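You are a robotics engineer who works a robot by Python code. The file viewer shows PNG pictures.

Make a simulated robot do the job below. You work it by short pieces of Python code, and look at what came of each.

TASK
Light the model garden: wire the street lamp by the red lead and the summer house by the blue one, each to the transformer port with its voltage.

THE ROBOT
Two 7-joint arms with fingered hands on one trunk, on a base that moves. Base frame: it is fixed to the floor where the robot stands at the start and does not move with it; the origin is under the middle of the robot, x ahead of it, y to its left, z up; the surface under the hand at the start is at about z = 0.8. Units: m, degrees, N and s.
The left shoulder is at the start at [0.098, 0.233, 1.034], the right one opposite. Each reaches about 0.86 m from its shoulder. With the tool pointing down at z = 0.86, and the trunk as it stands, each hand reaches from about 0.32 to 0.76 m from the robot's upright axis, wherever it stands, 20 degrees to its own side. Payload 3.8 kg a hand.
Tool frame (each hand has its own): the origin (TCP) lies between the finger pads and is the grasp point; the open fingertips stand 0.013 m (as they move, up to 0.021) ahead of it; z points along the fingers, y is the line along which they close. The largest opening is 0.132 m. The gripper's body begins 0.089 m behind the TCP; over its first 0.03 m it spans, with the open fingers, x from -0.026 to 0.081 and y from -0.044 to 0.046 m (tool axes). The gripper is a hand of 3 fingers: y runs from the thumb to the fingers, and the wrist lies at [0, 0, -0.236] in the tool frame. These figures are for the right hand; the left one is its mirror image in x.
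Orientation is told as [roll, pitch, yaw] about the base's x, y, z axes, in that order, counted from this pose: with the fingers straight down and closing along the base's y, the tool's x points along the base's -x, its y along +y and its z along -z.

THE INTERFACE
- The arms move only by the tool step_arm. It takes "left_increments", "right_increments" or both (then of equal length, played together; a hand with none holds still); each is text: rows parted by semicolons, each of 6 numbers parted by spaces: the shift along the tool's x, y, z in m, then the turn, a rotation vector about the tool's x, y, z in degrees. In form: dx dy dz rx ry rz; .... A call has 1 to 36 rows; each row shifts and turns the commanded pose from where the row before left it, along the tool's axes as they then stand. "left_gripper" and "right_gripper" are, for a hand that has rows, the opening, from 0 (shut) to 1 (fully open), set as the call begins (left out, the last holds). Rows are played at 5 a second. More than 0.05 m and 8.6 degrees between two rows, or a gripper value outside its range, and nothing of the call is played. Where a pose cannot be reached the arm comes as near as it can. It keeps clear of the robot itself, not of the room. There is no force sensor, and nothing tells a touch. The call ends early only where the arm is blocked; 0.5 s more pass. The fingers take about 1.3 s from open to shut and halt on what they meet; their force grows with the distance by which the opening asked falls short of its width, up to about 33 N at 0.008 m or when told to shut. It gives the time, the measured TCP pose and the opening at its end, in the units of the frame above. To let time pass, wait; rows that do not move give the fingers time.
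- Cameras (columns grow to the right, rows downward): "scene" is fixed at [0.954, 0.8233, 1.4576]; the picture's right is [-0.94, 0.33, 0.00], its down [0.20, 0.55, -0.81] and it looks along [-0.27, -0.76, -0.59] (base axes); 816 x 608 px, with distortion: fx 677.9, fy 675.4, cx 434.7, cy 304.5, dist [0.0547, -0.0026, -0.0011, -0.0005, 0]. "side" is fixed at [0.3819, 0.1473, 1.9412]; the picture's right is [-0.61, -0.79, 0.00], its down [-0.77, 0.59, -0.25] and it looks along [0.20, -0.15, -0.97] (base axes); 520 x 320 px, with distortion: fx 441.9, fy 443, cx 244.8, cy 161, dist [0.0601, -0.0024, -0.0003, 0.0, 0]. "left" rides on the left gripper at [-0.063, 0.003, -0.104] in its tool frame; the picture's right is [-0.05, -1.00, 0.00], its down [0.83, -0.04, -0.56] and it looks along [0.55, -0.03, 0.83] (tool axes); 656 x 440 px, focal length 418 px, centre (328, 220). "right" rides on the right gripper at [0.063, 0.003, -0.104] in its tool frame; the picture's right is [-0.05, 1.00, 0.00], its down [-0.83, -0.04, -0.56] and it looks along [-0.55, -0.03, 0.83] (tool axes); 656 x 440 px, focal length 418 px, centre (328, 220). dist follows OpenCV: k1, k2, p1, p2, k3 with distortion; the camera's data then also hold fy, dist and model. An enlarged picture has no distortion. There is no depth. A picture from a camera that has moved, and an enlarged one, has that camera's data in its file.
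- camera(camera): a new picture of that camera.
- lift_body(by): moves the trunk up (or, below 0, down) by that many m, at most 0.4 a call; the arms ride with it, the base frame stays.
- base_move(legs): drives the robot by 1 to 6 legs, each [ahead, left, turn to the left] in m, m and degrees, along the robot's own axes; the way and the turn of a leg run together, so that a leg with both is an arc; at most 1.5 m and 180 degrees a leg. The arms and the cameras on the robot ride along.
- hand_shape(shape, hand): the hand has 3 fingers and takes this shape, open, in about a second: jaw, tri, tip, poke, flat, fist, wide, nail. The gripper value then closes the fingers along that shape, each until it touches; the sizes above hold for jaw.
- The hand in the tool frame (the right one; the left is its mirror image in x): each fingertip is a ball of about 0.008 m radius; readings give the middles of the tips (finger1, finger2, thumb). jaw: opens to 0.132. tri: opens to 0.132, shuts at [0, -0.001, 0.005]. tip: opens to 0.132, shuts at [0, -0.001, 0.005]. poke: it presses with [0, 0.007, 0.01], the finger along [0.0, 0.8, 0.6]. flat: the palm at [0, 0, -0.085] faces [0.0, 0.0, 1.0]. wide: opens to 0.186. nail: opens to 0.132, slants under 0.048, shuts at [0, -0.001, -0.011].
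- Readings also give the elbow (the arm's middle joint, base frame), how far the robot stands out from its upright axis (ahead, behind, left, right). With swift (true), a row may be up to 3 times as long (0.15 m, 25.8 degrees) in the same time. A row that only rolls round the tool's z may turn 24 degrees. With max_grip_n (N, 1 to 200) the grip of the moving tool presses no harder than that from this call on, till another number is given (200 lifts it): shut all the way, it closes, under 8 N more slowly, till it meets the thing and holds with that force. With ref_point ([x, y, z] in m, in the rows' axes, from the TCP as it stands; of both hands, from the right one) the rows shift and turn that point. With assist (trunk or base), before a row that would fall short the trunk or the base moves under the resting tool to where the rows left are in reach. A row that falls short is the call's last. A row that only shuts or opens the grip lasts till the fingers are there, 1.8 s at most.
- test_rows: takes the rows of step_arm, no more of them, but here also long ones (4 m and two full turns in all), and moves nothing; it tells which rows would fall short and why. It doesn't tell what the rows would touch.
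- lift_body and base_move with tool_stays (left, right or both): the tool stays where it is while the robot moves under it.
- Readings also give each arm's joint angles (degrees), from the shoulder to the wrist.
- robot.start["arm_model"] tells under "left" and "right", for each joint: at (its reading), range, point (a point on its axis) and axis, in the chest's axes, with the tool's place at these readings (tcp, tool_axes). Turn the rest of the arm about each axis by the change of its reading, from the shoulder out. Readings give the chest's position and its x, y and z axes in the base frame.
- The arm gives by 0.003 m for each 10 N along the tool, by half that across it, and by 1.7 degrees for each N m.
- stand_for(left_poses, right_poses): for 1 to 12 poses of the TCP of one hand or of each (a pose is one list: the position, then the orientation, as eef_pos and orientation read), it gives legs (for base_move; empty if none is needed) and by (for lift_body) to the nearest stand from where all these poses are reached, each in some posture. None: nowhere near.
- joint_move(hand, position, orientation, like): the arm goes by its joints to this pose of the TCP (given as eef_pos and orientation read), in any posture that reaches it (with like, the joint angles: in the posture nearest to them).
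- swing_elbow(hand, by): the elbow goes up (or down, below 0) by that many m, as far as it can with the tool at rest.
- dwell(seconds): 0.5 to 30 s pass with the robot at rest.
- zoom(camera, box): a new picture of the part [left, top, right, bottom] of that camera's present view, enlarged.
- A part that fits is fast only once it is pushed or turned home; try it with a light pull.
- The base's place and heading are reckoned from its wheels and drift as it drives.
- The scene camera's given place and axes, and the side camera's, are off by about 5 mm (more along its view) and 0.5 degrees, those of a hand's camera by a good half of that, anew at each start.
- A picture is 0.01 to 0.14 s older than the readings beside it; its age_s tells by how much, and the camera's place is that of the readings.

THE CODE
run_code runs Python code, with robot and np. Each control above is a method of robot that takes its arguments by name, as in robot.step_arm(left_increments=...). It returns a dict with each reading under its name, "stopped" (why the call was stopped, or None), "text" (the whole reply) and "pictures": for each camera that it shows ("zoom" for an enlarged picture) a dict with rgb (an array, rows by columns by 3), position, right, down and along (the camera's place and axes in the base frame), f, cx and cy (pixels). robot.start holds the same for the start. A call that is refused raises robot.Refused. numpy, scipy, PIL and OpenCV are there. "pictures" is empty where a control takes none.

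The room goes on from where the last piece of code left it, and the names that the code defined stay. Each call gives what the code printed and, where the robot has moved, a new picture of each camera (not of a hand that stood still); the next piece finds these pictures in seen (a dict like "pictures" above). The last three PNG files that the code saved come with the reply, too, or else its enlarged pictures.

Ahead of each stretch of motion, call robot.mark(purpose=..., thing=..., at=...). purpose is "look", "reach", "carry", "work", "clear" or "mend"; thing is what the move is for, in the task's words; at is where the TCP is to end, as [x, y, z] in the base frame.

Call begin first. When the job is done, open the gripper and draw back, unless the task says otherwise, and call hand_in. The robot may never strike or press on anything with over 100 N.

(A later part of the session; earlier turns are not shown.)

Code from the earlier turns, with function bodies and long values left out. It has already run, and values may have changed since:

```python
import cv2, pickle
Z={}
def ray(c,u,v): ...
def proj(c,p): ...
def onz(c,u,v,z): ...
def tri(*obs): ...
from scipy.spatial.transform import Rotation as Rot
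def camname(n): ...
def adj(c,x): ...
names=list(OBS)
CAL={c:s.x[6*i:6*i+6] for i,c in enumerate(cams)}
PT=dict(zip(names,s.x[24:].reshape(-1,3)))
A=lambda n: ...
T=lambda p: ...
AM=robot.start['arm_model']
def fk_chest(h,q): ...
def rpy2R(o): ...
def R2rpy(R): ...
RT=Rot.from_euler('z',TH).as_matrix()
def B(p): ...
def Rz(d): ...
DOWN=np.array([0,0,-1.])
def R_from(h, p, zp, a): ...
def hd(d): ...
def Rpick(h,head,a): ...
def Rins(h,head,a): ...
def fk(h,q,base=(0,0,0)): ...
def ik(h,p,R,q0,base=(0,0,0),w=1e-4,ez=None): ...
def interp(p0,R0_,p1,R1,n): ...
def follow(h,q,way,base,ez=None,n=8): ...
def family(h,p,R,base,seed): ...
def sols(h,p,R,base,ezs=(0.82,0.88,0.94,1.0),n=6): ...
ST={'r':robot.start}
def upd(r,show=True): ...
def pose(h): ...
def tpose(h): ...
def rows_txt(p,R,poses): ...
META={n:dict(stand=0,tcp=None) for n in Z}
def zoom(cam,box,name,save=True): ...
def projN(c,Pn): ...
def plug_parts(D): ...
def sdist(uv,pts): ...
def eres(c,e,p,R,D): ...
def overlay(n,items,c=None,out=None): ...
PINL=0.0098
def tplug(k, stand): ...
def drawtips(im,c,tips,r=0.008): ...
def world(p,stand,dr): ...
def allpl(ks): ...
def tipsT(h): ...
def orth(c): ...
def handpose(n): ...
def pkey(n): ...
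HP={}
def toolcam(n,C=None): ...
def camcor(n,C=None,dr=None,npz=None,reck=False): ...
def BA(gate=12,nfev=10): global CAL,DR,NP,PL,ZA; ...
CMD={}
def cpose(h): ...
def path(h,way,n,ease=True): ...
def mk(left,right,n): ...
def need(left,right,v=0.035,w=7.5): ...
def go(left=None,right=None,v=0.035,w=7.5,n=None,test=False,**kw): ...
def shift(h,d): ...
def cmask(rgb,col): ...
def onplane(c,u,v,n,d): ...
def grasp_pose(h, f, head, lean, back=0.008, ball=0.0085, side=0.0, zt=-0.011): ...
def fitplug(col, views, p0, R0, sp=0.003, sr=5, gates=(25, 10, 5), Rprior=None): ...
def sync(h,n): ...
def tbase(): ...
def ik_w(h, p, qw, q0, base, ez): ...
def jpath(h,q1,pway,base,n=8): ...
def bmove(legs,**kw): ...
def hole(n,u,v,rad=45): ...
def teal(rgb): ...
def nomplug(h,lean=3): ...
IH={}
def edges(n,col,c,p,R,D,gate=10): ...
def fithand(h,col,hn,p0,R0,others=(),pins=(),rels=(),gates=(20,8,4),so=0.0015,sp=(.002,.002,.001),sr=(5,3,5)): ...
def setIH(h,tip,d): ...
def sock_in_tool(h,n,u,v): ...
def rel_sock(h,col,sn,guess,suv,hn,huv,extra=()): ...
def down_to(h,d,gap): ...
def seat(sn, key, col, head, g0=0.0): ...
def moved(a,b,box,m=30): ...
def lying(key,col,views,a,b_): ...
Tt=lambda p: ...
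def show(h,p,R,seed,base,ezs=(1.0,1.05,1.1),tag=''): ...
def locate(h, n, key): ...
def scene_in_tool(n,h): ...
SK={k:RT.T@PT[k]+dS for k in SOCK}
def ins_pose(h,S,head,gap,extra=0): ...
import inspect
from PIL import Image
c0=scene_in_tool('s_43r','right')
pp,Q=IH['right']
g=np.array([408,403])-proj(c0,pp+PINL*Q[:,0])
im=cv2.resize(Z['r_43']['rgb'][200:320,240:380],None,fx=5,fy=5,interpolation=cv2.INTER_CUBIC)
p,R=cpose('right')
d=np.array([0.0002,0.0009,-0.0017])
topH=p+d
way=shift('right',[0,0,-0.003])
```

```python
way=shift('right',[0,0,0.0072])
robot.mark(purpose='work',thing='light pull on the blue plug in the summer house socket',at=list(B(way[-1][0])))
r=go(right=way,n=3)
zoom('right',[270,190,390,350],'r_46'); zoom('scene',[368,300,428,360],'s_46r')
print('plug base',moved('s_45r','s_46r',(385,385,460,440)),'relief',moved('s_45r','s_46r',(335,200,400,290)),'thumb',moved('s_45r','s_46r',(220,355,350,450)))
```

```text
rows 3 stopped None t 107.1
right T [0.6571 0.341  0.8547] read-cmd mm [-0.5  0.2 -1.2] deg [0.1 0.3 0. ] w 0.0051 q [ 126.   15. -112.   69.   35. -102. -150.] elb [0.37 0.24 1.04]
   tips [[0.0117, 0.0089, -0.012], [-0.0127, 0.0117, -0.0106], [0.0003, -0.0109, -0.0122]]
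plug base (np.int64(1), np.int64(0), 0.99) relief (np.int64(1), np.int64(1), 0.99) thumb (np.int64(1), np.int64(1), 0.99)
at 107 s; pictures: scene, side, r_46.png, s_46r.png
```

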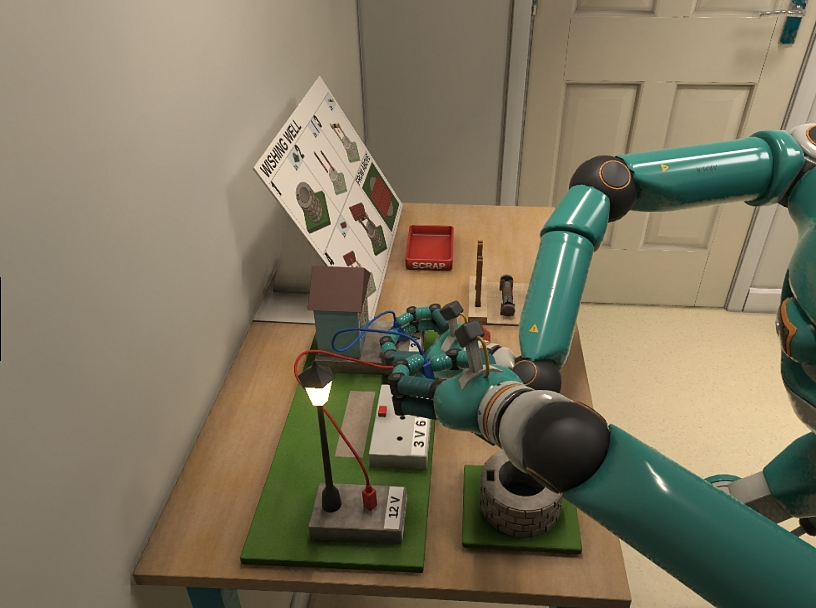

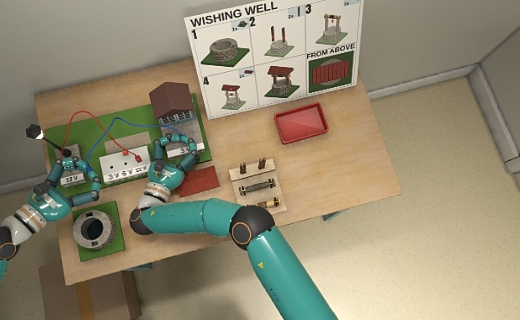

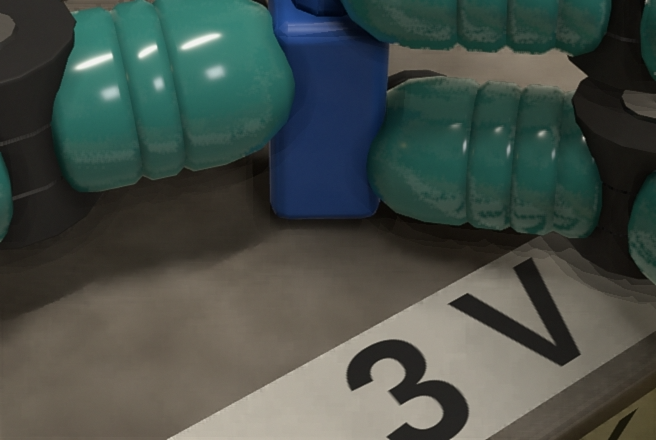

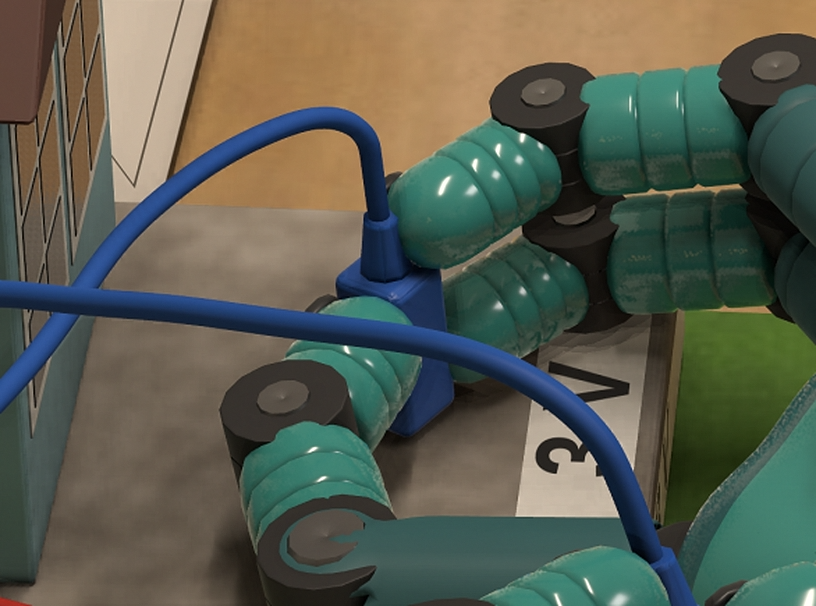

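```python
cs=scene_in_tool('s_42x','left'); ch=toolcam('l_42w')
for nm,a,b_ in (('thumb d',(470,213),(187,184)),('f1 d',(200,158),(52,211)),('f1 m',(45,217),(37,247))):
    print(nm,tri((ch,*a),(cs,*b_)))
def ray(c,u,v):
    d=c['along']+(u-c['cx'])/c['f']*c['right']+(v-c['cy'])/c['f']*c['down']; return c['position'],d
for nm,a in (('thumb d',(470,213)),('thumb m',(610,290)),('thumb m outer',(656,300)),('thumb d outer',(505,215))):
    o,d=ray(ch,*a)
    for x in(-0.010,-0.012): print(nm,x,(o+d*(x-o[0])/d[0]).round(4))
print(IH['left'])
for head in (5,8,11,13,16,20):
    p,R=ins_pose('left',SK['3V'],head,-0.010,3)
    print(head,p.round(4),'lean',np.degrees(np.arcsin(-R[2,2])).round(1),'roll',np.degrees(np.arcsin(R[2,1])).round(1))
print(SK, tbase())
```

```text
thumb d (array([-0.0028, -0.0385, -0.0056]), [0.0002, 0.0002])
f1 d (array([-0.0191,  0.0319, -0.0134]), [0.0002, 0.0002])
f1 m (array([-0.0191,  0.0532, -0.0399]), [0.0001, 0.0001])
thumb d -0.01 [-0.01   -0.0336 -0.0175]
thumb d -0.012 [-0.012  -0.0322 -0.0207]
thumb m -0.01 [-0.01   -0.0537 -0.0433]
thumb m -0.012 [-0.012  -0.0516 -0.0456]
thumb m outer -0.01 [-0.01   -0.0613 -0.0456]
thumb m outer -0.012 [-0.012  -0.0589 -0.0478]
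thumb d outer -0.01 [-0.01   -0.0421 -0.0177]
thumb d outer -0.012 [-0.012  -0.0404 -0.0209]
(array([ 0.02  , -0.0023, -0.0079]), array([[ 0.9957, -0.0879,  0.0282],
       [-0.0884, -0.996 ,  0.015 ],
       [ 0.0267, -0.0174, -0.9995]]))
5 [0.6375 0.5407 0.8558] lean 4.5 roll 5.1
8 [0.6374 0.5412 0.8558] lean 4.5 roll 5.1
11 [0.6373 0.5417 0.8558] lean 4.5 roll 5.1
13 [0.6372 0.542  0.8558] lean 4.5 roll 5.1
16 [0.637  0.5425 0.8558] lean 4.5 roll 5.1
20 [0.6368 0.5432 0.8558] lean 4.5 roll 5.1
{'3V': array([0.6276, 0.5392, 0.8366]), '6V': array([0.6276, 0.5031, 0.8366]), '12V': array([0.6276, 0.4671, 0.8367]), 'lamp': array([0.6498, 0.6415, 0.8365]), 'house': array([0.6498, 0.3456, 0.8367])} (np.float64(-0.04176254927091395), np.float64(0.3852989611696279), np.float64(0.09104688185401955))
at 107 s; pictures: none, as the robot has not moved
```

```python
p,R=cpose('right'); z=R[:,2]
def turned(R,dh,dl):
    R1=Rz(dh)@R; f=R1[:,2].copy(); f[2]=0; f/=np.linalg.norm(f)
    return Rot.from_rotvec(np.radians(dl)*np.cross(f,DOWN)).as_matrix()@R1
W1=p-0.018*z+[0,0,.010]
WRo=[(W1,R),(W1+[-0.018,0,0.035],R),(np.array([0.595,0.325,0.96]),turned(R,3,4)),(np.array([0.565,0.25,1.01]),turned(R,10,10)),(np.array([0.54,0.17,1.03]),turned(R,18,16))]
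q=np.array(ST['r']['right_joint angles'])
for pw,Rw in WRo:
    q,e,er,pts=ik('right',pw,Rw,q,tbase()); print(q.round(0),round(e,4),round(er,1),'wrist',pts[5].round(3),'elb',pts[3].round(2),'z',Rw[:,2].round(2))
print(AM['right']['range'])
go(right=WRo,v=0.025,test=True)
```

```text
[ 128.   16. -111.   73.   36. -105. -150.] 0.0 0.0 wrist [0.451 0.486 0.895] elb [0.37 0.24 1.05] z [ 0.81 -0.57 -0.11]
[ 132.   19. -109.   80.   38. -109. -150.] 0.0 0.0 wrist [0.433 0.486 0.93 ] elb [0.37 0.23 1.07] z [ 0.81 -0.57 -0.11]
[ 139.   30. -105.   98.   42. -112. -151.] 0.0 0.0 wrist [0.398 0.448 1.003] elb [0.36 0.18 1.13] z [ 0.83 -0.52 -0.18]
[ 145.   52. -102.  120.   45. -106. -157.] 0.0 0.0 wrist [0.36  0.346 1.077] elb [0.33 0.07 1.18] z [ 0.87 -0.41 -0.28]
[ 148.   77. -100.  134.   46.  -92. -170.] 0.0 0.0 wrist [0.331 0.234 1.12 ] elb [ 0.26 -0.05  1.18] z [ 0.88 -0.27 -0.38]
[[-66.0, 170.0], [-23.0, 147.0], [-147.0, 147.0], [2.0, 144.0], [-164.0, 164.0], [-115.0, 115.0], [-172.0, 172.0]]
16 every row is in reach
right fingertips at the last pose, as now bent (base frame): [[0.554, -0.055, 1.046], [0.545, -0.053, 1.024], [0.562, -0.037, 1.033]]
at 107 s; pictures: scene, side
```

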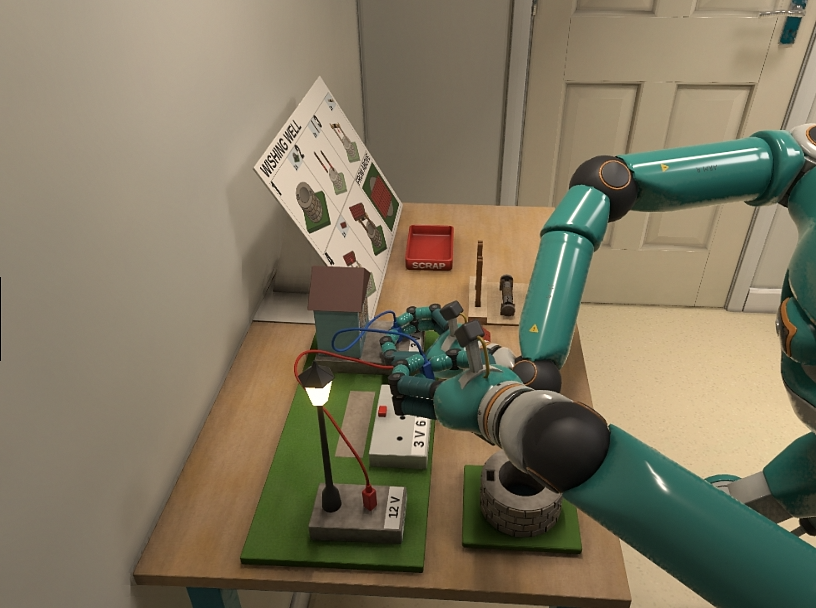

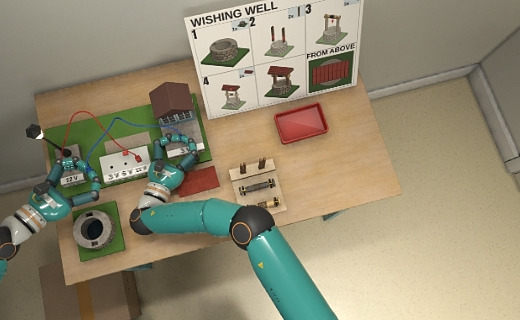

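```python
WRo=[(W1,R),(W1+[-0.018,0,0.035],R),(np.array([0.60,0.325,0.96]),turned(R,6,4)),(np.array([0.58,0.26,1.0]),turned(R,18,15)),(np.array([0.555,0.20,1.02]),turned(R,32,28))]
q=np.array(ST['r']['right_joint angles'])
for pw,Rw in WRo:
    q,e,er,pts=ik('right',pw,Rw,q,tbase()); print(q.round(0),round(e,4),round(er,1),'wrist',pts[5].round(3),'elb',pts[3].round(2),'z',Rw[:,2].round(2))
t=robot.test_rows(**mk(None,WRo,need(None,WRo,0.025))); print(t['text'])
for pw,Rw in path('right',WRo,need(None,WRo,0.025))[:7]: print((RT.T@pw).round(4))
```

```text
[ 128.   16. -111.   73.   36. -105. -150.] 0.0 0.0 wrist [0.451 0.486 0.895] elb [0.37 0.24 1.05] z [ 0.81 -0.57 -0.11]
[ 132.   19. -109.   80.   38. -109. -150.] 0.0 0.0 wrist [0.433 0.486 0.93 ] elb [0.37 0.23 1.07] z [ 0.81 -0.57 -0.11]
[ 139.   32. -105.  100.   41. -109. -152.] 0.0 0.0 wrist [0.397 0.438 1.003] elb [0.36 0.17 1.13] z [ 0.86 -0.48 -0.18]
[ 145.   57. -101.  120.   45.  -95. -163.] 0.0 0.0 wrist [0.37  0.324 1.087] elb [0.33 0.04 1.18] z [ 0.89 -0.27 -0.37]
[ 170.   74. -127.  128.   55.  -64. -172.] 0.0073 3.8 wrist [0.353 0.219 1.137] elb [ 0.23 -0.03  1.24] z [ 0.82 -0.04 -0.57]
right hand would fall short: row 15, 16 (row 15: joint 1, 7 at its end (1 is at the shoulder); short by 0.004 m and 1.0 degrees; another posture of the arm reaches the last pose; with assist the robot looks for a place from which the rows are in reach)
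right fingertips at the last pose, as now bent (base frame): [[0.583, -0.037, 1.037], [0.57, -0.036, 1.016], [0.584, -0.017, 1.025]]
[0.6483 0.3487 0.8625]
[0.6394 0.351  0.8728]
[0.6313 0.351  0.8886]
[0.6233 0.3509 0.9064]
[0.615  0.3461 0.9252]
[0.6069 0.3362 0.9444]
[0.5996 0.3243 0.9608]
at 107 s; pictures: scene, side
```

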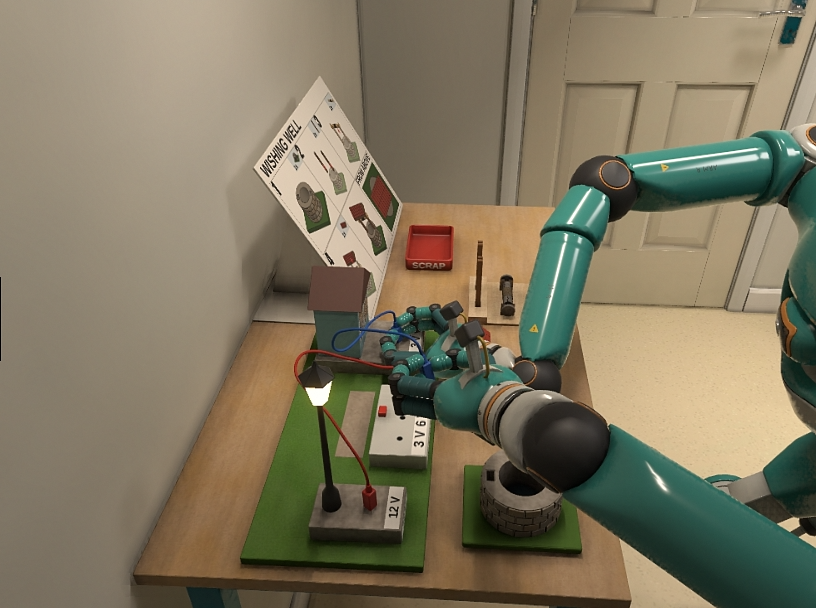

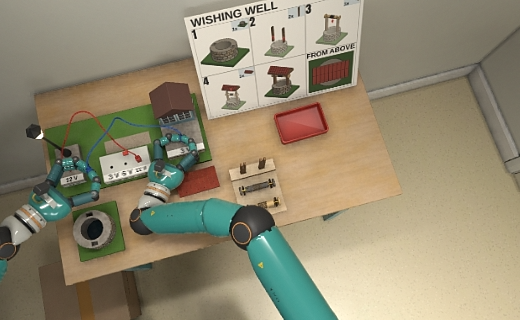

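```python
rl=lambda R,a:R@Rot.from_rotvec([0,0,np.radians(a)]).as_matrix()
for sg in(1,-1):
    WRo=[(W1,R),(W1+[-0.018,0,0.035],R),(np.array([0.60,0.325,0.96]),turned(R,6,3)),(np.array([0.58,0.26,1.0]),rl(turned(R,18,10),sg*10)),(np.array([0.56,0.20,1.02]),rl(turned(R,32,18),sg*25))]
    q=np.array(ST['r']['right_joint angles'])
    for pw,Rw in WRo:
        q,e,er,pts=ik('right',pw,Rw,q,tbase()); print(sg,q.round(0),round(e,4),round(er,1),'wrist',pts[5].round(3),'elb',pts[3].round(2),'z',Rw[:,2].round(2))
    t=robot.test_rows(**mk(None,WRo,need(None,WRo,0.025))); print(t['text'])
```

```text
1 [ 128.   16. -111.   73.   36. -105. -150.] 0.0 0.0 wrist [0.451 0.486 0.895] elb [0.37 0.24 1.05] z [ 0.81 -0.57 -0.11]
1 [ 132.   19. -109.   80.   38. -109. -150.] 0.0 0.0 wrist [0.433 0.486 0.93 ] elb [0.37 0.23 1.07] z [ 0.81 -0.57 -0.11]
1 [ 139.   32. -106.  100.   40. -109. -151.] 0.0 0.0 wrist [0.396 0.438 0.999] elb [0.36 0.17 1.13] z [ 0.86 -0.48 -0.16]
1 [ 143.   56. -102.  122.   38.  -98. -150.] 0.0 0.0 wrist [0.363 0.326 1.067] elb [0.33 0.05 1.17] z [ 0.92 -0.28 -0.28]
1 [ 143.   81.  -97.  132.   43.  -77. -155.] 0.0 0.0 wrist [0.345 0.211 1.118] elb [ 0.25 -0.07  1.16] z [ 0.91 -0.05 -0.41]
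every row is in reach
right fingertips at the last pose, as now bent (base frame): [[0.582, -0.041, 1.032], [0.576, -0.032, 1.01], [0.59, -0.02, 1.027]]
-1 [ 128.   16. -111.   73.   36. -105. -150.] 0.0 0.0 wrist [0.451 0.486 0.895] elb [0.37 0.24 1.05] z [ 0.81 -0.57 -0.11]
-1 [ 132.   19. -109.   80.   38. -109. -150.] 0.0 0.0 wrist [0.433 0.486 0.93 ] elb [0.37 0.23 1.07] z [ 0.81 -0.57 -0.11]
-1 [ 139.   32. -106.  100.   40. -109. -151.] 0.0 0.0 wrist [0.396 0.438 0.999] elb [0.36 0.17 1.13] z [ 0.86 -0.48 -0.16]
-1 [ 147.   55. -107.  122.   41.  -96. -167.] 0.0 0.0 wrist [0.363 0.326 1.067] elb [0.33 0.05 1.19] z [ 0.92 -0.28 -0.28]
-1 [ 170.   66. -137.  134.   32.  -70. -172.] 0.0177 7.9 wrist [0.337 0.224 1.077] elb [0.24 0.   1.25] z [ 0.91 -0.05 -0.41]
right hand would fall short: row 15, 16, 17 (row 15: joint 1, 7 at its end (1 is at the shoulder); short by 0.01 m and 4.0 degrees; another posture of the arm reaches the last pose; with assist the robot looks for a place from which the rows are in reach)
right fingertips at the last pose, as now bent (base frame): [[0.589, -0.033, 1.038], [0.576, -0.042, 1.02], [0.586, -0.019, 1.019]]
at 107 s; pictures: scene, side
```

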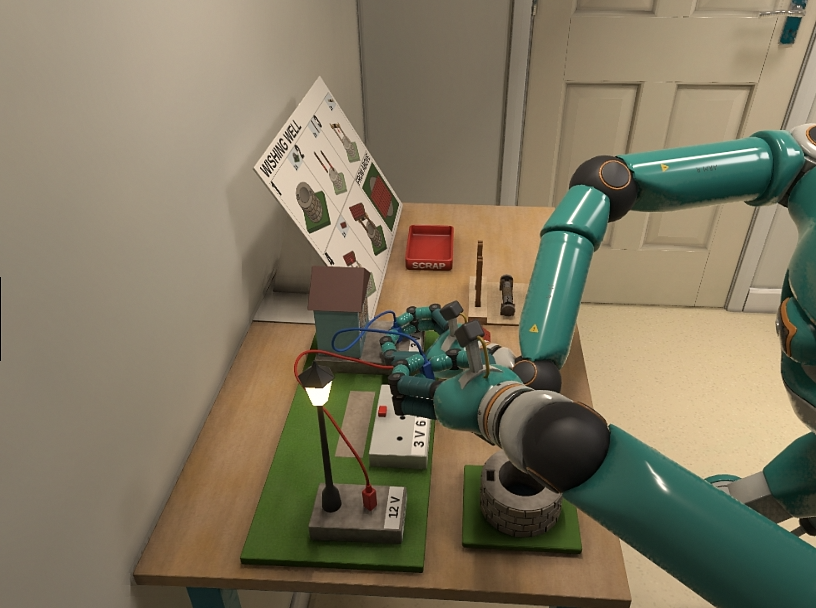

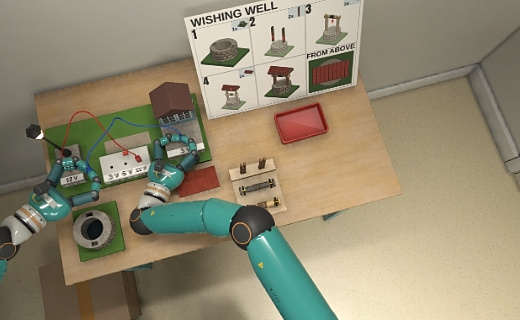

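```python
sg=1
WRo=[(W1,R),(W1+[-0.018,0,0.035],R),(np.array([0.60,0.325,0.96]),turned(R,6,3)),(np.array([0.58,0.26,1.0]),rl(turned(R,18,10),sg*10)),(np.array([0.56,0.20,1.02]),rl(turned(R,32,18),sg*25))]
robot.mark(purpose='clear',thing='blue plug in the summer house socket',at=list(B(WRo[-1][0])))
r=go(right=shift('right',[0,0,0]),n=3,right_gripper=0.2)
zoom('right',[270,190,390,350],'r_47',save=False)
print(r['right_width'])
if r['right_width']>0.018 and r['stopped'] is None:
    r=go(right=WRo,v=0.025)
zoom('scene',[368,300,428,360],'s_48r'); zoom('scene',[370,410,430,470],'s_48h'); zoom('scene',[280,240,580,464],'s_48')
```

```text
rows 3 stopped None t 108.7
right T [0.6572 0.3411 0.8546] read-cmd mm [-0.4  0.4 -1.3] deg [0.1 0.3 0.1] w 0.0268 q [ 126.   15. -112.   69.   35. -102. -150.] elb [0.37 0.24 1.04]
   tips [[0.0118, 0.0202, -0.0106], [-0.0123, 0.0215, -0.0114], [-0.0002, -0.0234, -0.0118]]
0.0268
rows 16 stopped None t 112.5
right T [0.5589 0.2029 1.0209] read-cmd mm [-1.1  2.9  0.9] deg [ 0.1 -0.2 -0. ] w 0.0268 q [ 154.   79. -110.  132.   43.  -73. -150.] elb [ 0.24 -0.06  1.19]
   tips [[0.0118, 0.0202, -0.0106], [-0.0123, 0.0215, -0.0114], [-0.0002, -0.0234, -0.0118]]
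at 113 s; pictures: scene, right, side, s_48r.png, s_48h.png, s_48.png
```

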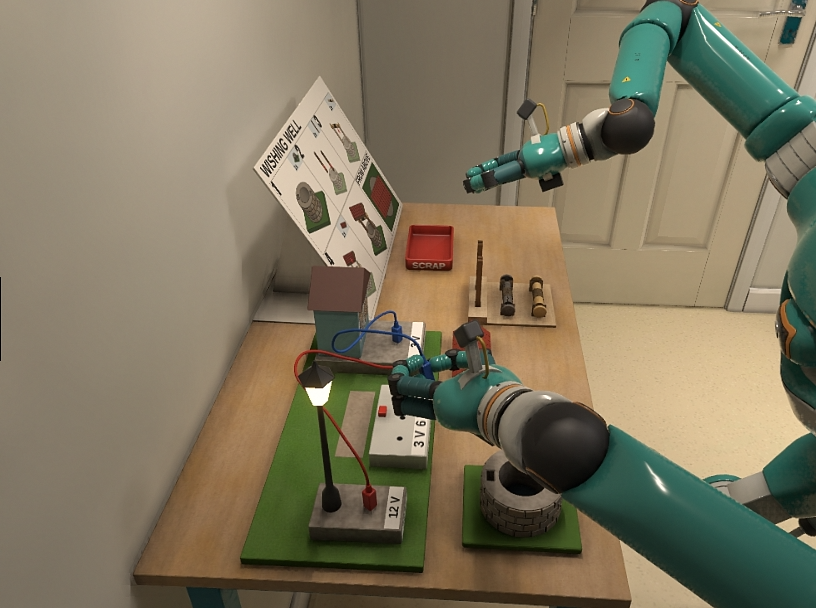

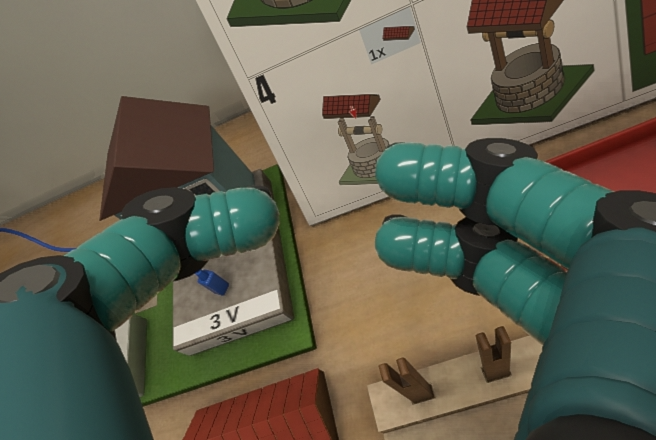

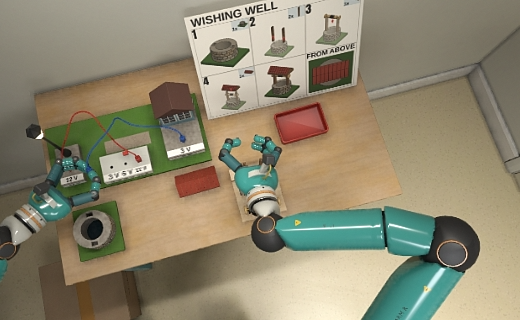

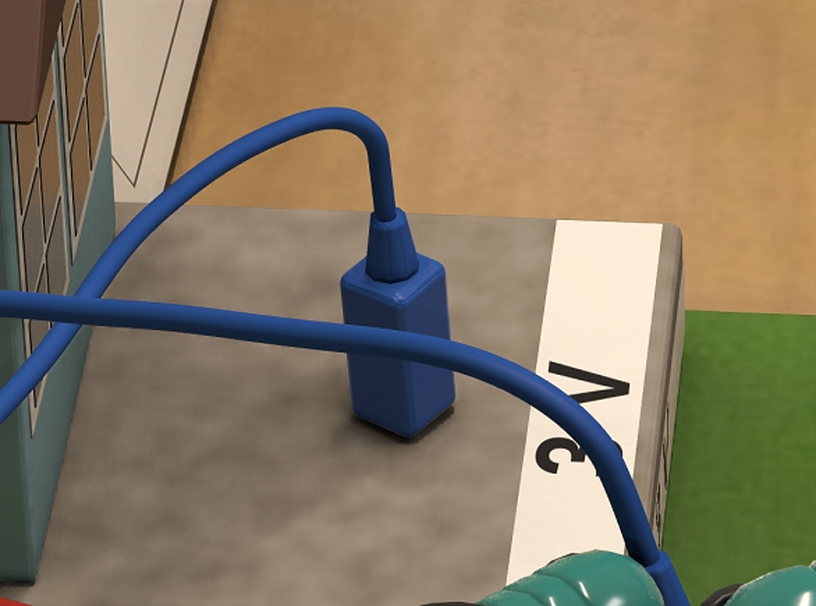

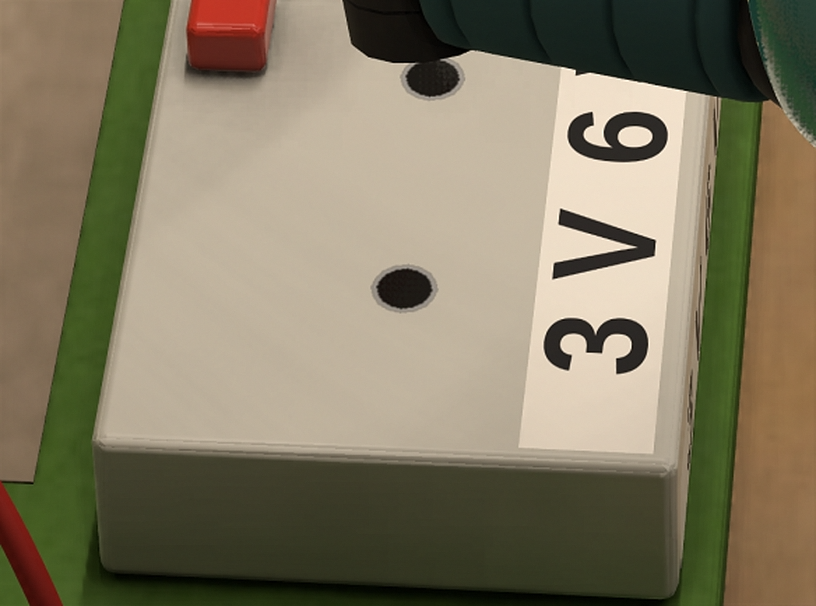

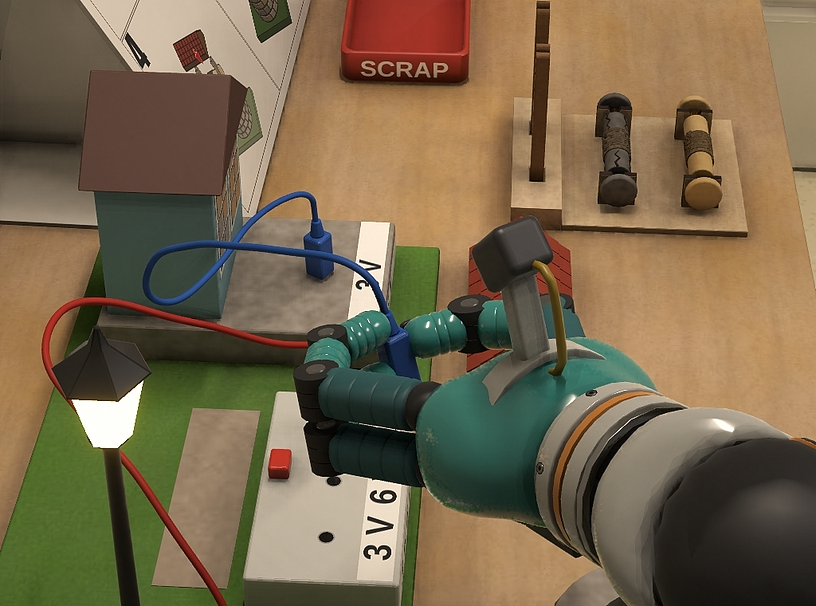

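```python
x=seat('s_48r','house','B',-35)
h3=hole('s_48h',404,289,60); print('3V px',h3,proj(camcor('s_48h'),PT['3V']))
HEAD=11
pH,RH=ins_pose('left',SK['3V'],HEAD,0.020,3.5)
p0,R0=ins_pose('left',SK['3V'],HEAD,-0.014,3.5)
for ez in (1.0,1.05,1.1):
    q1,e,er,pts=ik('left',pH,RH,np.array([120,52,-109,109,5,-92,-147.]),tbase(),ez=ez); print(ez,q1.round(0),round(e,4),round(er,1),'wrist',pts[5].round(3),'elb',pts[3].round(2))
q1,e,er,pts=ik('left',pH,RH,np.array([120,52,-109,109,5,-92,-147.]),tbase(),ez=1.07)
print(ST['r']['left_joint angles'],cpose('left')[0],pH)
WL=jpath('left',q1,[np.array([0.605,0.548,0.966]),np.array([0.617,0.546,0.958]),np.array([0.630,0.544,0.93]),pH],tbase(),n=10)
```

```text
house gap mm 0.49 tilt [-2.1 -1.5 -1.6] 219
3V px [404.4051 288.7094] [404.7953 288.2903]
1.0 [ 106.   57.  -89.  113.   -5.  -92. -167.] 0.0 0.0 wrist [0.406 0.497 0.907] elb [0.34 0.77 1.  ]
1.05 [ 119.   55. -104.  113.    1.  -92. -156.] 0.0 0.0 wrist [0.406 0.497 0.907] elb [0.35 0.75 1.05]
1.1 [ 130.   51. -120.  113.    8.  -91. -144.] 0.0 0.0 wrist [0.406 0.497 0.906] elb [0.36 0.72 1.1 ]
[82.1, 84.9, -44.3, 103.8, -56.7, 25.7, -124.8] [0.6   0.55  0.965] [0.6375 0.5417 0.8857]
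left [  83.   87.  -50.  107.  -51.   14. -127.] z [ 0.62 -0.75 -0.21] pin [-0.16  0.14 -0.98] wrist [0.45 0.73 1.02] elb [0.21 0.9  1.02]
left [  84.   88.  -55.  111.  -45.    2. -130.] z [ 0.68 -0.72 -0.13] pin [-0.16  0.03 -0.99] wrist [0.44 0.72 1.  ] elb [0.21 0.9  1.03]
left [  88.   88.  -62.  114.  -39.  -10. -133.] z [ 0.75 -0.66 -0.07] pin [-0.15 -0.06 -0.99] wrist [0.43 0.7  0.98] elb [0.21 0.9  1.03]
left [  93.   87.  -70.  117.  -32.  -21. -136.] z [ 0.82 -0.58 -0.03] pin [-0.14 -0.14 -0.98] wrist [0.42 0.68 0.97] elb [0.22 0.9  1.04]
left [  99.   85.  -78.  120.  -26.  -33. -138.] z [ 0.88 -0.48 -0.02] pin [-0.13 -0.2  -0.97] wrist [0.41 0.66 0.96] elb [0.24 0.89 1.04]
left [ 104.   82.  -85.  122.  -20.  -45. -141.] z [ 0.93 -0.37 -0.03] pin [-0.12 -0.23 -0.97] wrist [0.4  0.63 0.96] elb [0.25 0.87 1.05]
left [ 110.   77.  -92.  122.  -14.  -57. -144.] z [ 0.97 -0.25 -0.06] pin [-0.12 -0.23 -0.97] wrist [0.4  0.6  0.95] elb [0.28 0.86 1.05]
left [ 115.   72.  -97.  121.   -8.  -68. -146.] z [ 0.99 -0.12 -0.09] pin [-0.11 -0.19 -0.98] wrist [0.4  0.57 0.94] elb [0.3  0.83 1.06]
left [ 119.   64. -103.  119.   -2.  -80. -149.] z [ 0.99  0.03 -0.11] pin [-0.11 -0.1  -0.99] wrist [0.4  0.54 0.93] elb [0.33 0.79 1.06]
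left [ 123.   54. -111.  113.    4.  -92. -152.] z [ 0.98  0.19 -0.09] pin [-0.1   0.07 -0.99] wrist [0.41 0.5  0.91] elb [0.35 0.74 1.07]
at 113 s; pictures: ov_s_48r.png
```

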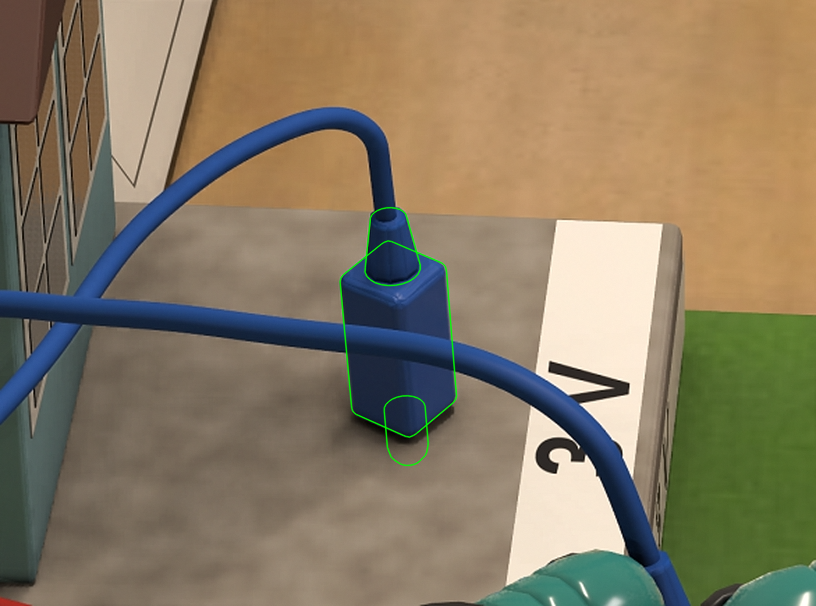

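```python
WL[-1]=(pH,RH)
n=need(WL,None,0.02,6.0); t=robot.test_rows(**mk(WL,None,n)); print(n,t['text'])
wc_=np.array([0.482,0.608])
for pw,Rw in path('left',WL,n):
    pw=RT.T@pw; Rw=RT.T@Rw
    o=[]
    for q,rad_ in (((0.051,0,-0.106),0.008),((0.051,0,-0.135),0.008),((0,0,-0.15),0.036),((0,0,-0.19),0.036),((0,0,-0.236),0.046),((0,0.02,-0.11),0.03)):
        c=pw+Rw@np.array(q); dr_=max(np.linalg.norm(c[:2]-wc_)-0.047,0); dz=max(c[2]-0.858,0); o.append(np.hypot(dr_,dz)-rad_)
    print(pw.round(3),(np.array(o)*1000).round(0))
```

```text
17 every row is in reach
left fingertips at the last pose, as now bent (base frame): [[0.788, 0.262, 0.9], [0.788, 0.265, 0.876], [0.782, 0.241, 0.886]]
[0.6   0.55  0.965] [ 79.  88. 113. 128. 141. 111.]
[0.601 0.549 0.966] [ 73.  80. 105. 118. 130. 104.]
[0.602 0.549 0.966] [ 68.  73.  98. 108. 119.  98.]
[0.604 0.548 0.966] [ 62.  66.  90.  98. 106.  91.]
[0.606 0.548 0.966] [57. 59. 83. 88. 94. 84.]
[0.61  0.547 0.964] [52. 54. 76. 79. 82. 77.]
[0.614 0.546 0.961] [48. 48. 70. 72. 72. 71.]
[0.619 0.546 0.956] [43. 43. 65. 66. 64. 65.]
[0.623 0.545 0.948] [37. 37. 59. 60. 58. 59.]
[0.627 0.545 0.938] [31. 30. 52. 55. 53. 51.]
[0.63  0.544 0.929] [28. 24. 46. 49. 51. 45.]
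[0.633 0.543 0.919] [28. 21. 40. 45. 50. 39.]
[0.634 0.543 0.91 ] [29. 21. 34. 41. 50. 33.]
[0.636 0.543 0.902] [32. 24. 31. 39. 50. 29.]
[0.637 0.542 0.896] [35. 28. 28. 37. 50. 25.]
[0.637 0.542 0.89 ] [38. 32. 27. 37. 52. 23.]
[0.638 0.542 0.886] [40. 35. 27. 38. 54. 22.]
at 113 s; pictures: scene, side
```

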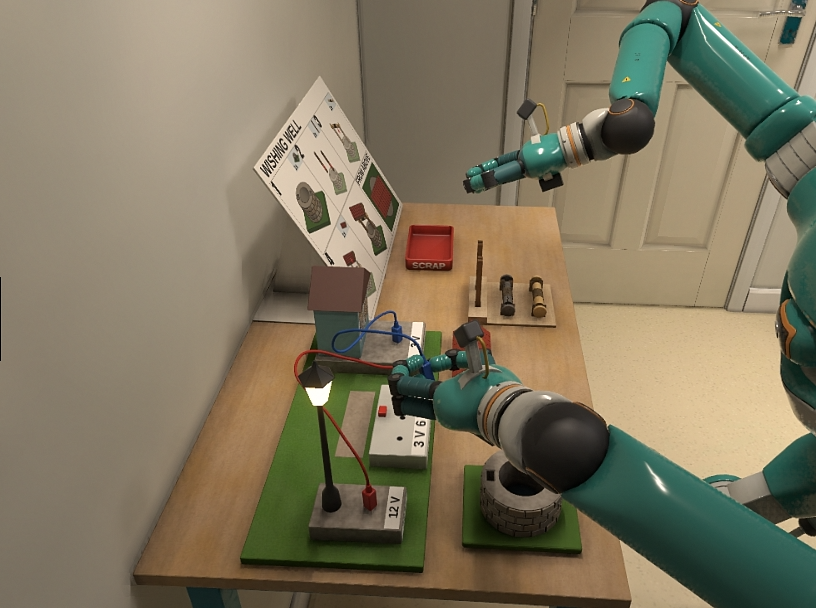

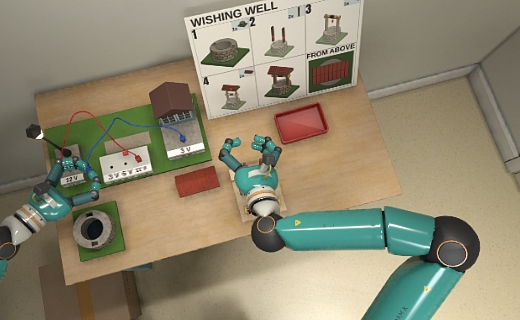

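```python
robot.mark(purpose='carry',thing='blue lead plug to the transformer 3 V port',at=list(B(pH)))
r=go(left=WL,v=0.02,w=6.0)
zoom('left',[275,200,395,360],'l_49'); zoom('scene',[370,390,430,450],'s_49l')
ps=proj(adj(dict(robot.start['pictures']['side']),CAL['side']),B([0.56,0.54,0.86])); zoom('side',[ps[0]-52,ps[1]-40,ps[0]+52,ps[1]+40],'d_49')
```

```text
rows 17 stopped None t 116.4
left T [0.6369 0.5404 0.8861] read-cmd mm [-0.7 -1.3  0.4] deg [ 12.1 -84.3   4.8] w 0.0061 q [ 112.   56.  -97.  113.   -2.  -92. -162.] elb [0.35 0.77 1.03]
   tips [[-0.0115, 0.0092, -0.0116], [0.0118, 0.0097, -0.0109], [-0.0002, -0.0125, -0.0125]]
at 116 s; pictures: scene, left, side, l_49.png, s_49l.png, d_49.png
```

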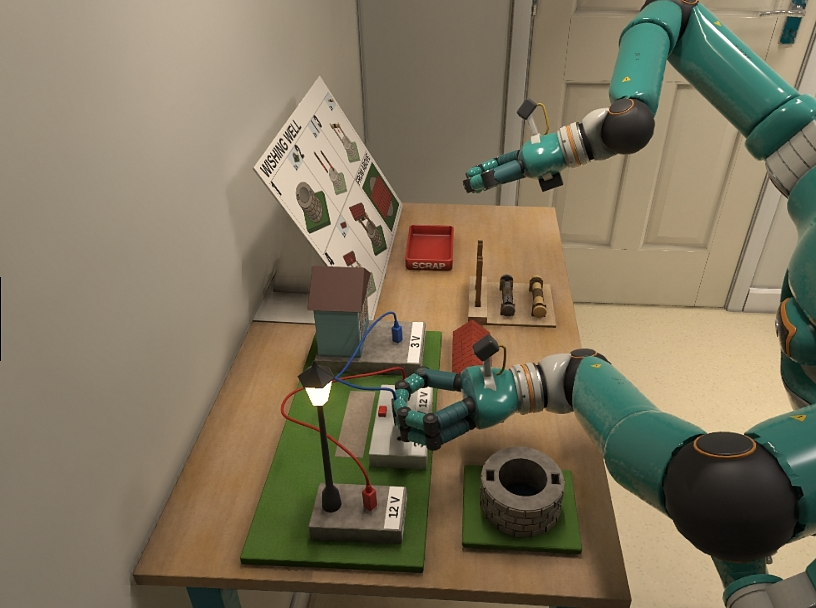

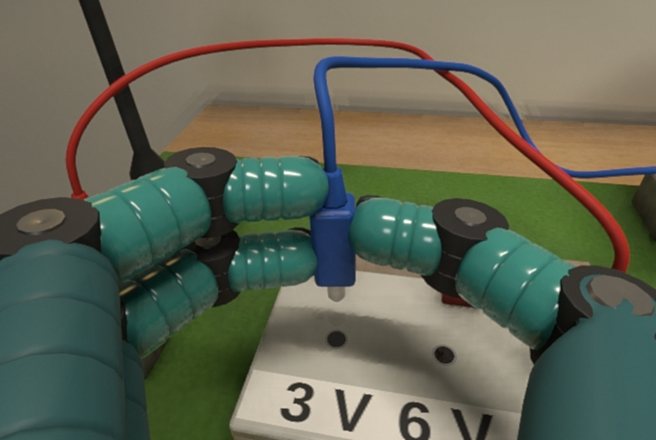

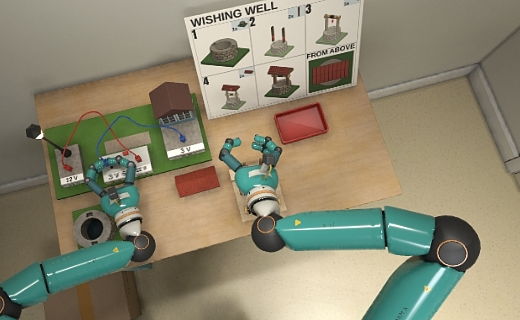

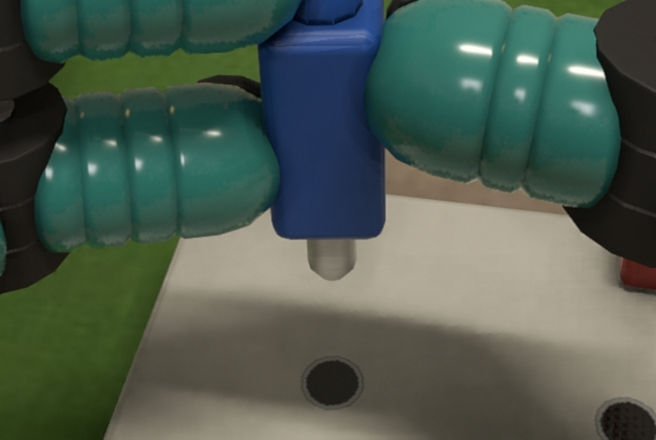

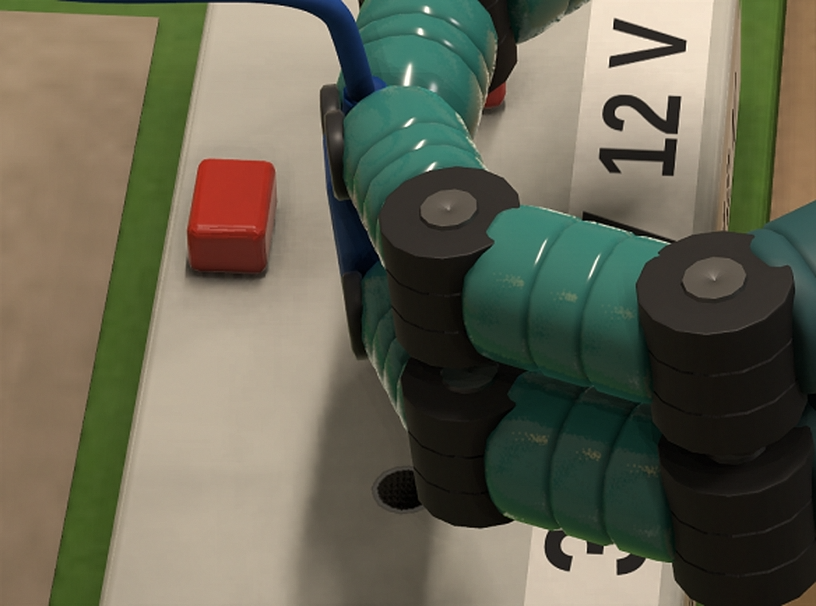

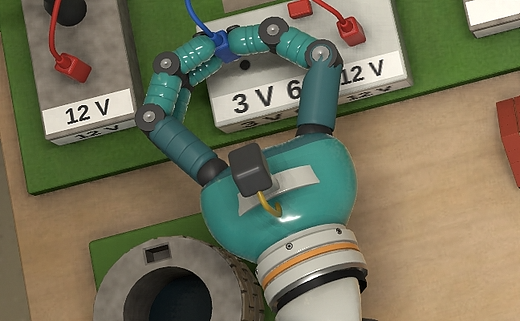

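```python
print(ST['r']['left_orientation'],ST['r']['left_eef_pos'])
pc,Rc=handpose('l_49'); print(RT.T@pc,(RT.T@Rc).round(3)); print(RH.round(3)); print((RT.T@pose('left')[1]).round(3))
print(np.degrees(RT.T@Rot.from_matrix(Rc@CMD['left'][1].T).as_rotvec()).round(2))
```

```text
[46.8, -82.9, -58.8] [0.7969, 0.2501, 0.8861]
[0.6474 0.5446 0.9285] [[ 0.582 -0.268  0.768]
 [ 0.18   0.963  0.2  ]
 [-0.793  0.022  0.608]]
[[-0.103 -0.182  0.978]
 [ 0.07   0.979  0.19 ]
 [-0.992  0.088 -0.088]]
[[ 0.947 -0.285  0.149]
 [ 0.267  0.955  0.132]
 [-0.179 -0.085  0.98 ]]
[  6.05 -42.2    2.45]
at 116 s; pictures: none, as the robot has not moved
```

```python
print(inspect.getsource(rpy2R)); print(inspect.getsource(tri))
import types
for k,f_ in list(globals().items()):
    if isinstance(f_,types.FunctionType):
        def names(co):
            s=set(co.co_names)
            for c_ in co.co_consts:
                if isinstance(c_,types.CodeType): s|=names(c_)
            return s
        hit=names(f_.__code__)&{'R0','ray','p0','H','W','turned','rl','cs','ch','res','dist','W1','h3','pH','RH','wc_'}
        if hit: print(k,hit)
```

```text
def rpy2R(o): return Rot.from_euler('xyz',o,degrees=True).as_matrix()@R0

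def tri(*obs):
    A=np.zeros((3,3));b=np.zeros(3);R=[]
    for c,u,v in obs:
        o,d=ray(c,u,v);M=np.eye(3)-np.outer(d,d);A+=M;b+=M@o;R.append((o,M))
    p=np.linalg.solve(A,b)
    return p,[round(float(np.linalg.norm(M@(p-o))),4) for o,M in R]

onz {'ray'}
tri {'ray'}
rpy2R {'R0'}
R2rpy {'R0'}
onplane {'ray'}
at 116 s; pictures: none, as the robot has not moved
```

```python
R0=np.diag([-1.,1.,-1.])
def ray(c,u,v):
    x=(u-c['cx'])/c['f']; y=(v-c['cy'])/c.get('fy',c['f'])
    if c.get('dist') is not None and np.any(c['dist']):
        x,y=cv2.undistortPoints(np.array([[[x,y]]],float),np.eye(3),np.array(c['dist'],float))[0,0]
    d=np.array(c['along'])+x*np.array(c['right'])+y*np.array(c['down']); return np.array(c['position'],float),d/np.linalg.norm(d)
for n_ in('l_49','s_49l','d_49'):
    META[n_]['poses']={h:pose(h) for h in('left','right')}
META['l_49']['tcp']=pose('left')
for n_ in ('s_48r','s_48h','s_48'):
    pass
try: HP.pop(pkey('l_49'),None)
except Exception as e: print(e)
pc,Rc=handpose('l_49'); print(RT.T@pc,np.degrees(RT.T@Rot.from_matrix(Rc@CMD['left'][1].T).as_rotvec()).round(2))
huv=hole('l_49',332,383,60); print(huv)
print(sock_in_tool('left','l_49',*huv))
overlay('l_49',[IH['left']],toolcam('l_49'))
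im=overlay('s_49l',[IH['left']],scene_in_tool('s_49l','left'))
print(proj(camcor('s_49l'),PT['3V']))
im=overlay('d_49',[IH['left']],scene_in_tool('d_49','left'))
```

```text
[0.6367 0.5407 0.886 ] [ 0.09 -0.12  0.1 ]
[332.3787 382.8902]
left hole px [332.3787 382.8902] in tool [ 0.0499 -0.0047 -0.007 ] hole - tip (table axes) mm [ -1.08   0.05 -20.27] TCP z 0.8860143549675243
(array([ 0.0499, -0.0047, -0.007 ]), array([332.3787, 382.8902]))
[404.8848 489.7083]
at 116 s; pictures: ov_l_49.png, ov_s_49l.png, ov_d_49.png
```

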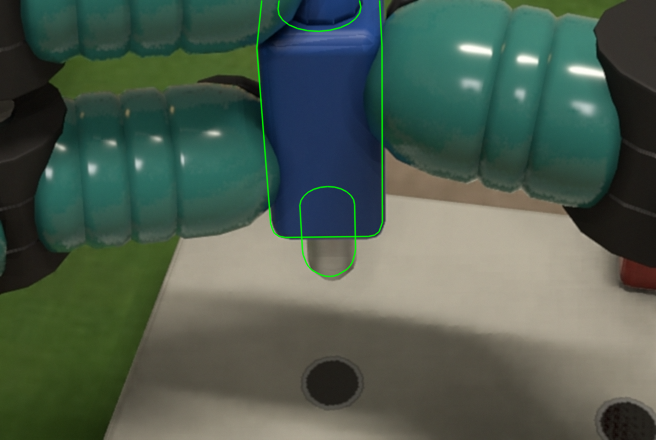

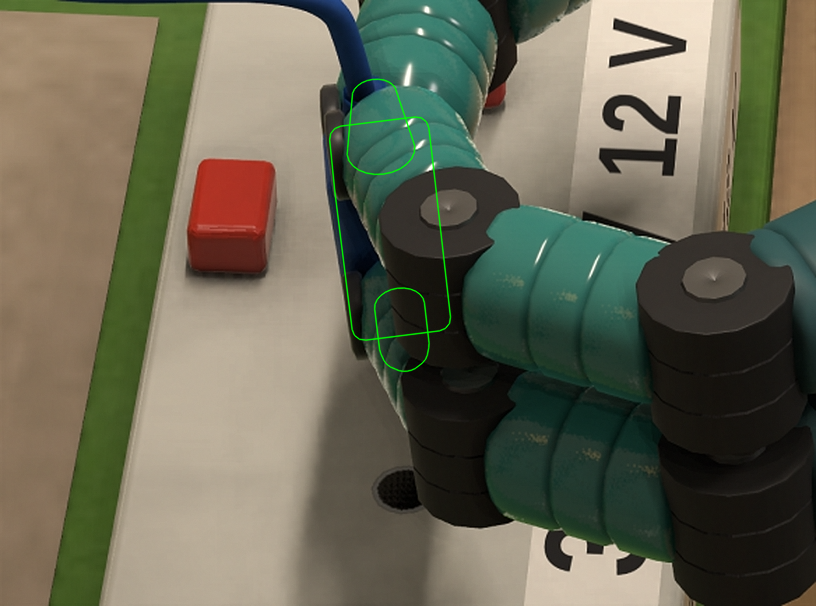

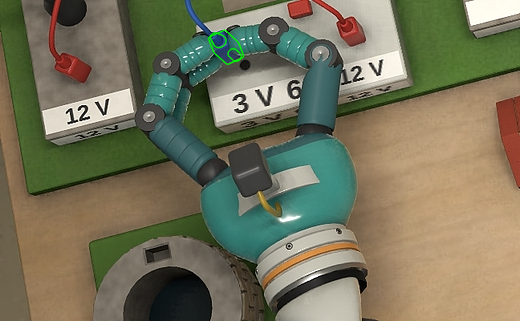

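```python
def rel2(h,sn,off,suv,hn,huv):
    c=dict(scene_in_tool(sn,h)); p,Q=IH[h]; k=((p-c['position'])@c['along'])/c['f']
    c['position']=c['position']-(off[0]*c['right']+off[1]*c['down'])*k
    S,rs=tri((c,*suv),(toolcam(hn),*huv)); R=handpose(hn)[1]; d=RT.T@R@(S-(p+PINL*Q[:,0]))
    print('S',S,rs,'hole-tip mm',(d*1000).round(2)); return d,c
for off in ((-8,0),(-8,-6),(-8,6)):
    dL,c=rel2('left','s_49l',off,(404.5,490.1),'l_49',huv)
dL,c=rel2('left','s_49l',(-8,0),(404.5,490.1),'l_49',huv)
im=overlay('s_49l',[IH['left']],c)
Image.fromarray(cv2.resize(np.hstack([im[50:400,290:470],Z['s_49l']['rgb'][50:400,290:470]]),None,fx=2.5,fy=2.5,interpolation=cv2.INTER_CUBIC)).save('a.png')
# room: thumb knuckle against the red plug, from the side camera
ps=proj(adj(dict(robot.start['pictures']['side']),CAL['side']),B([0.62,0.50,0.86])); zoom('side',[ps[0]-32,ps[1]-24,ps[0]+32,ps[1]+24],'d_49b')
p,R=cpose('left')
for nm,q in (('thumb m',(0,-0.0537,-0.0433)),('thumb d',(0,-0.0336,-0.0175)),('thumb base',(0,-0.036,-0.085))):
    k=p+R@np.array(q)+[dL[0],dL[1],-0.030]; print(nm,k.round(4),'to red plug',np.linalg.norm(k[:2]-SK['12V'][:2]).round(4))
```

```text
S [ 0.0511 -0.0049 -0.0059] [0.0, 0.0] hole-tip mm [ -0.18   0.23 -21.49]
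S [ 0.0517 -0.0048 -0.0057] [0.0002, 0.0002] hole-tip mm [ -0.01   0.4  -22.12]
S [ 0.0505 -0.0049 -0.0062] [0.0003, 0.0003] hole-tip mm [ -0.36   0.05 -20.86]
S [ 0.0511 -0.0049 -0.0059] [0.0, 0.0] hole-tip mm [ -0.18   0.23 -21.49]
thumb m [0.6048 0.4811 0.8548] to red plug 0.0268
thumb d [0.6264 0.5057 0.8543] to red plug 0.0387
thumb base [0.5608 0.4905 0.86  ] to red plug 0.0708
at 116 s; pictures: ov_s_49l.png, a.png, d_49b.png
```

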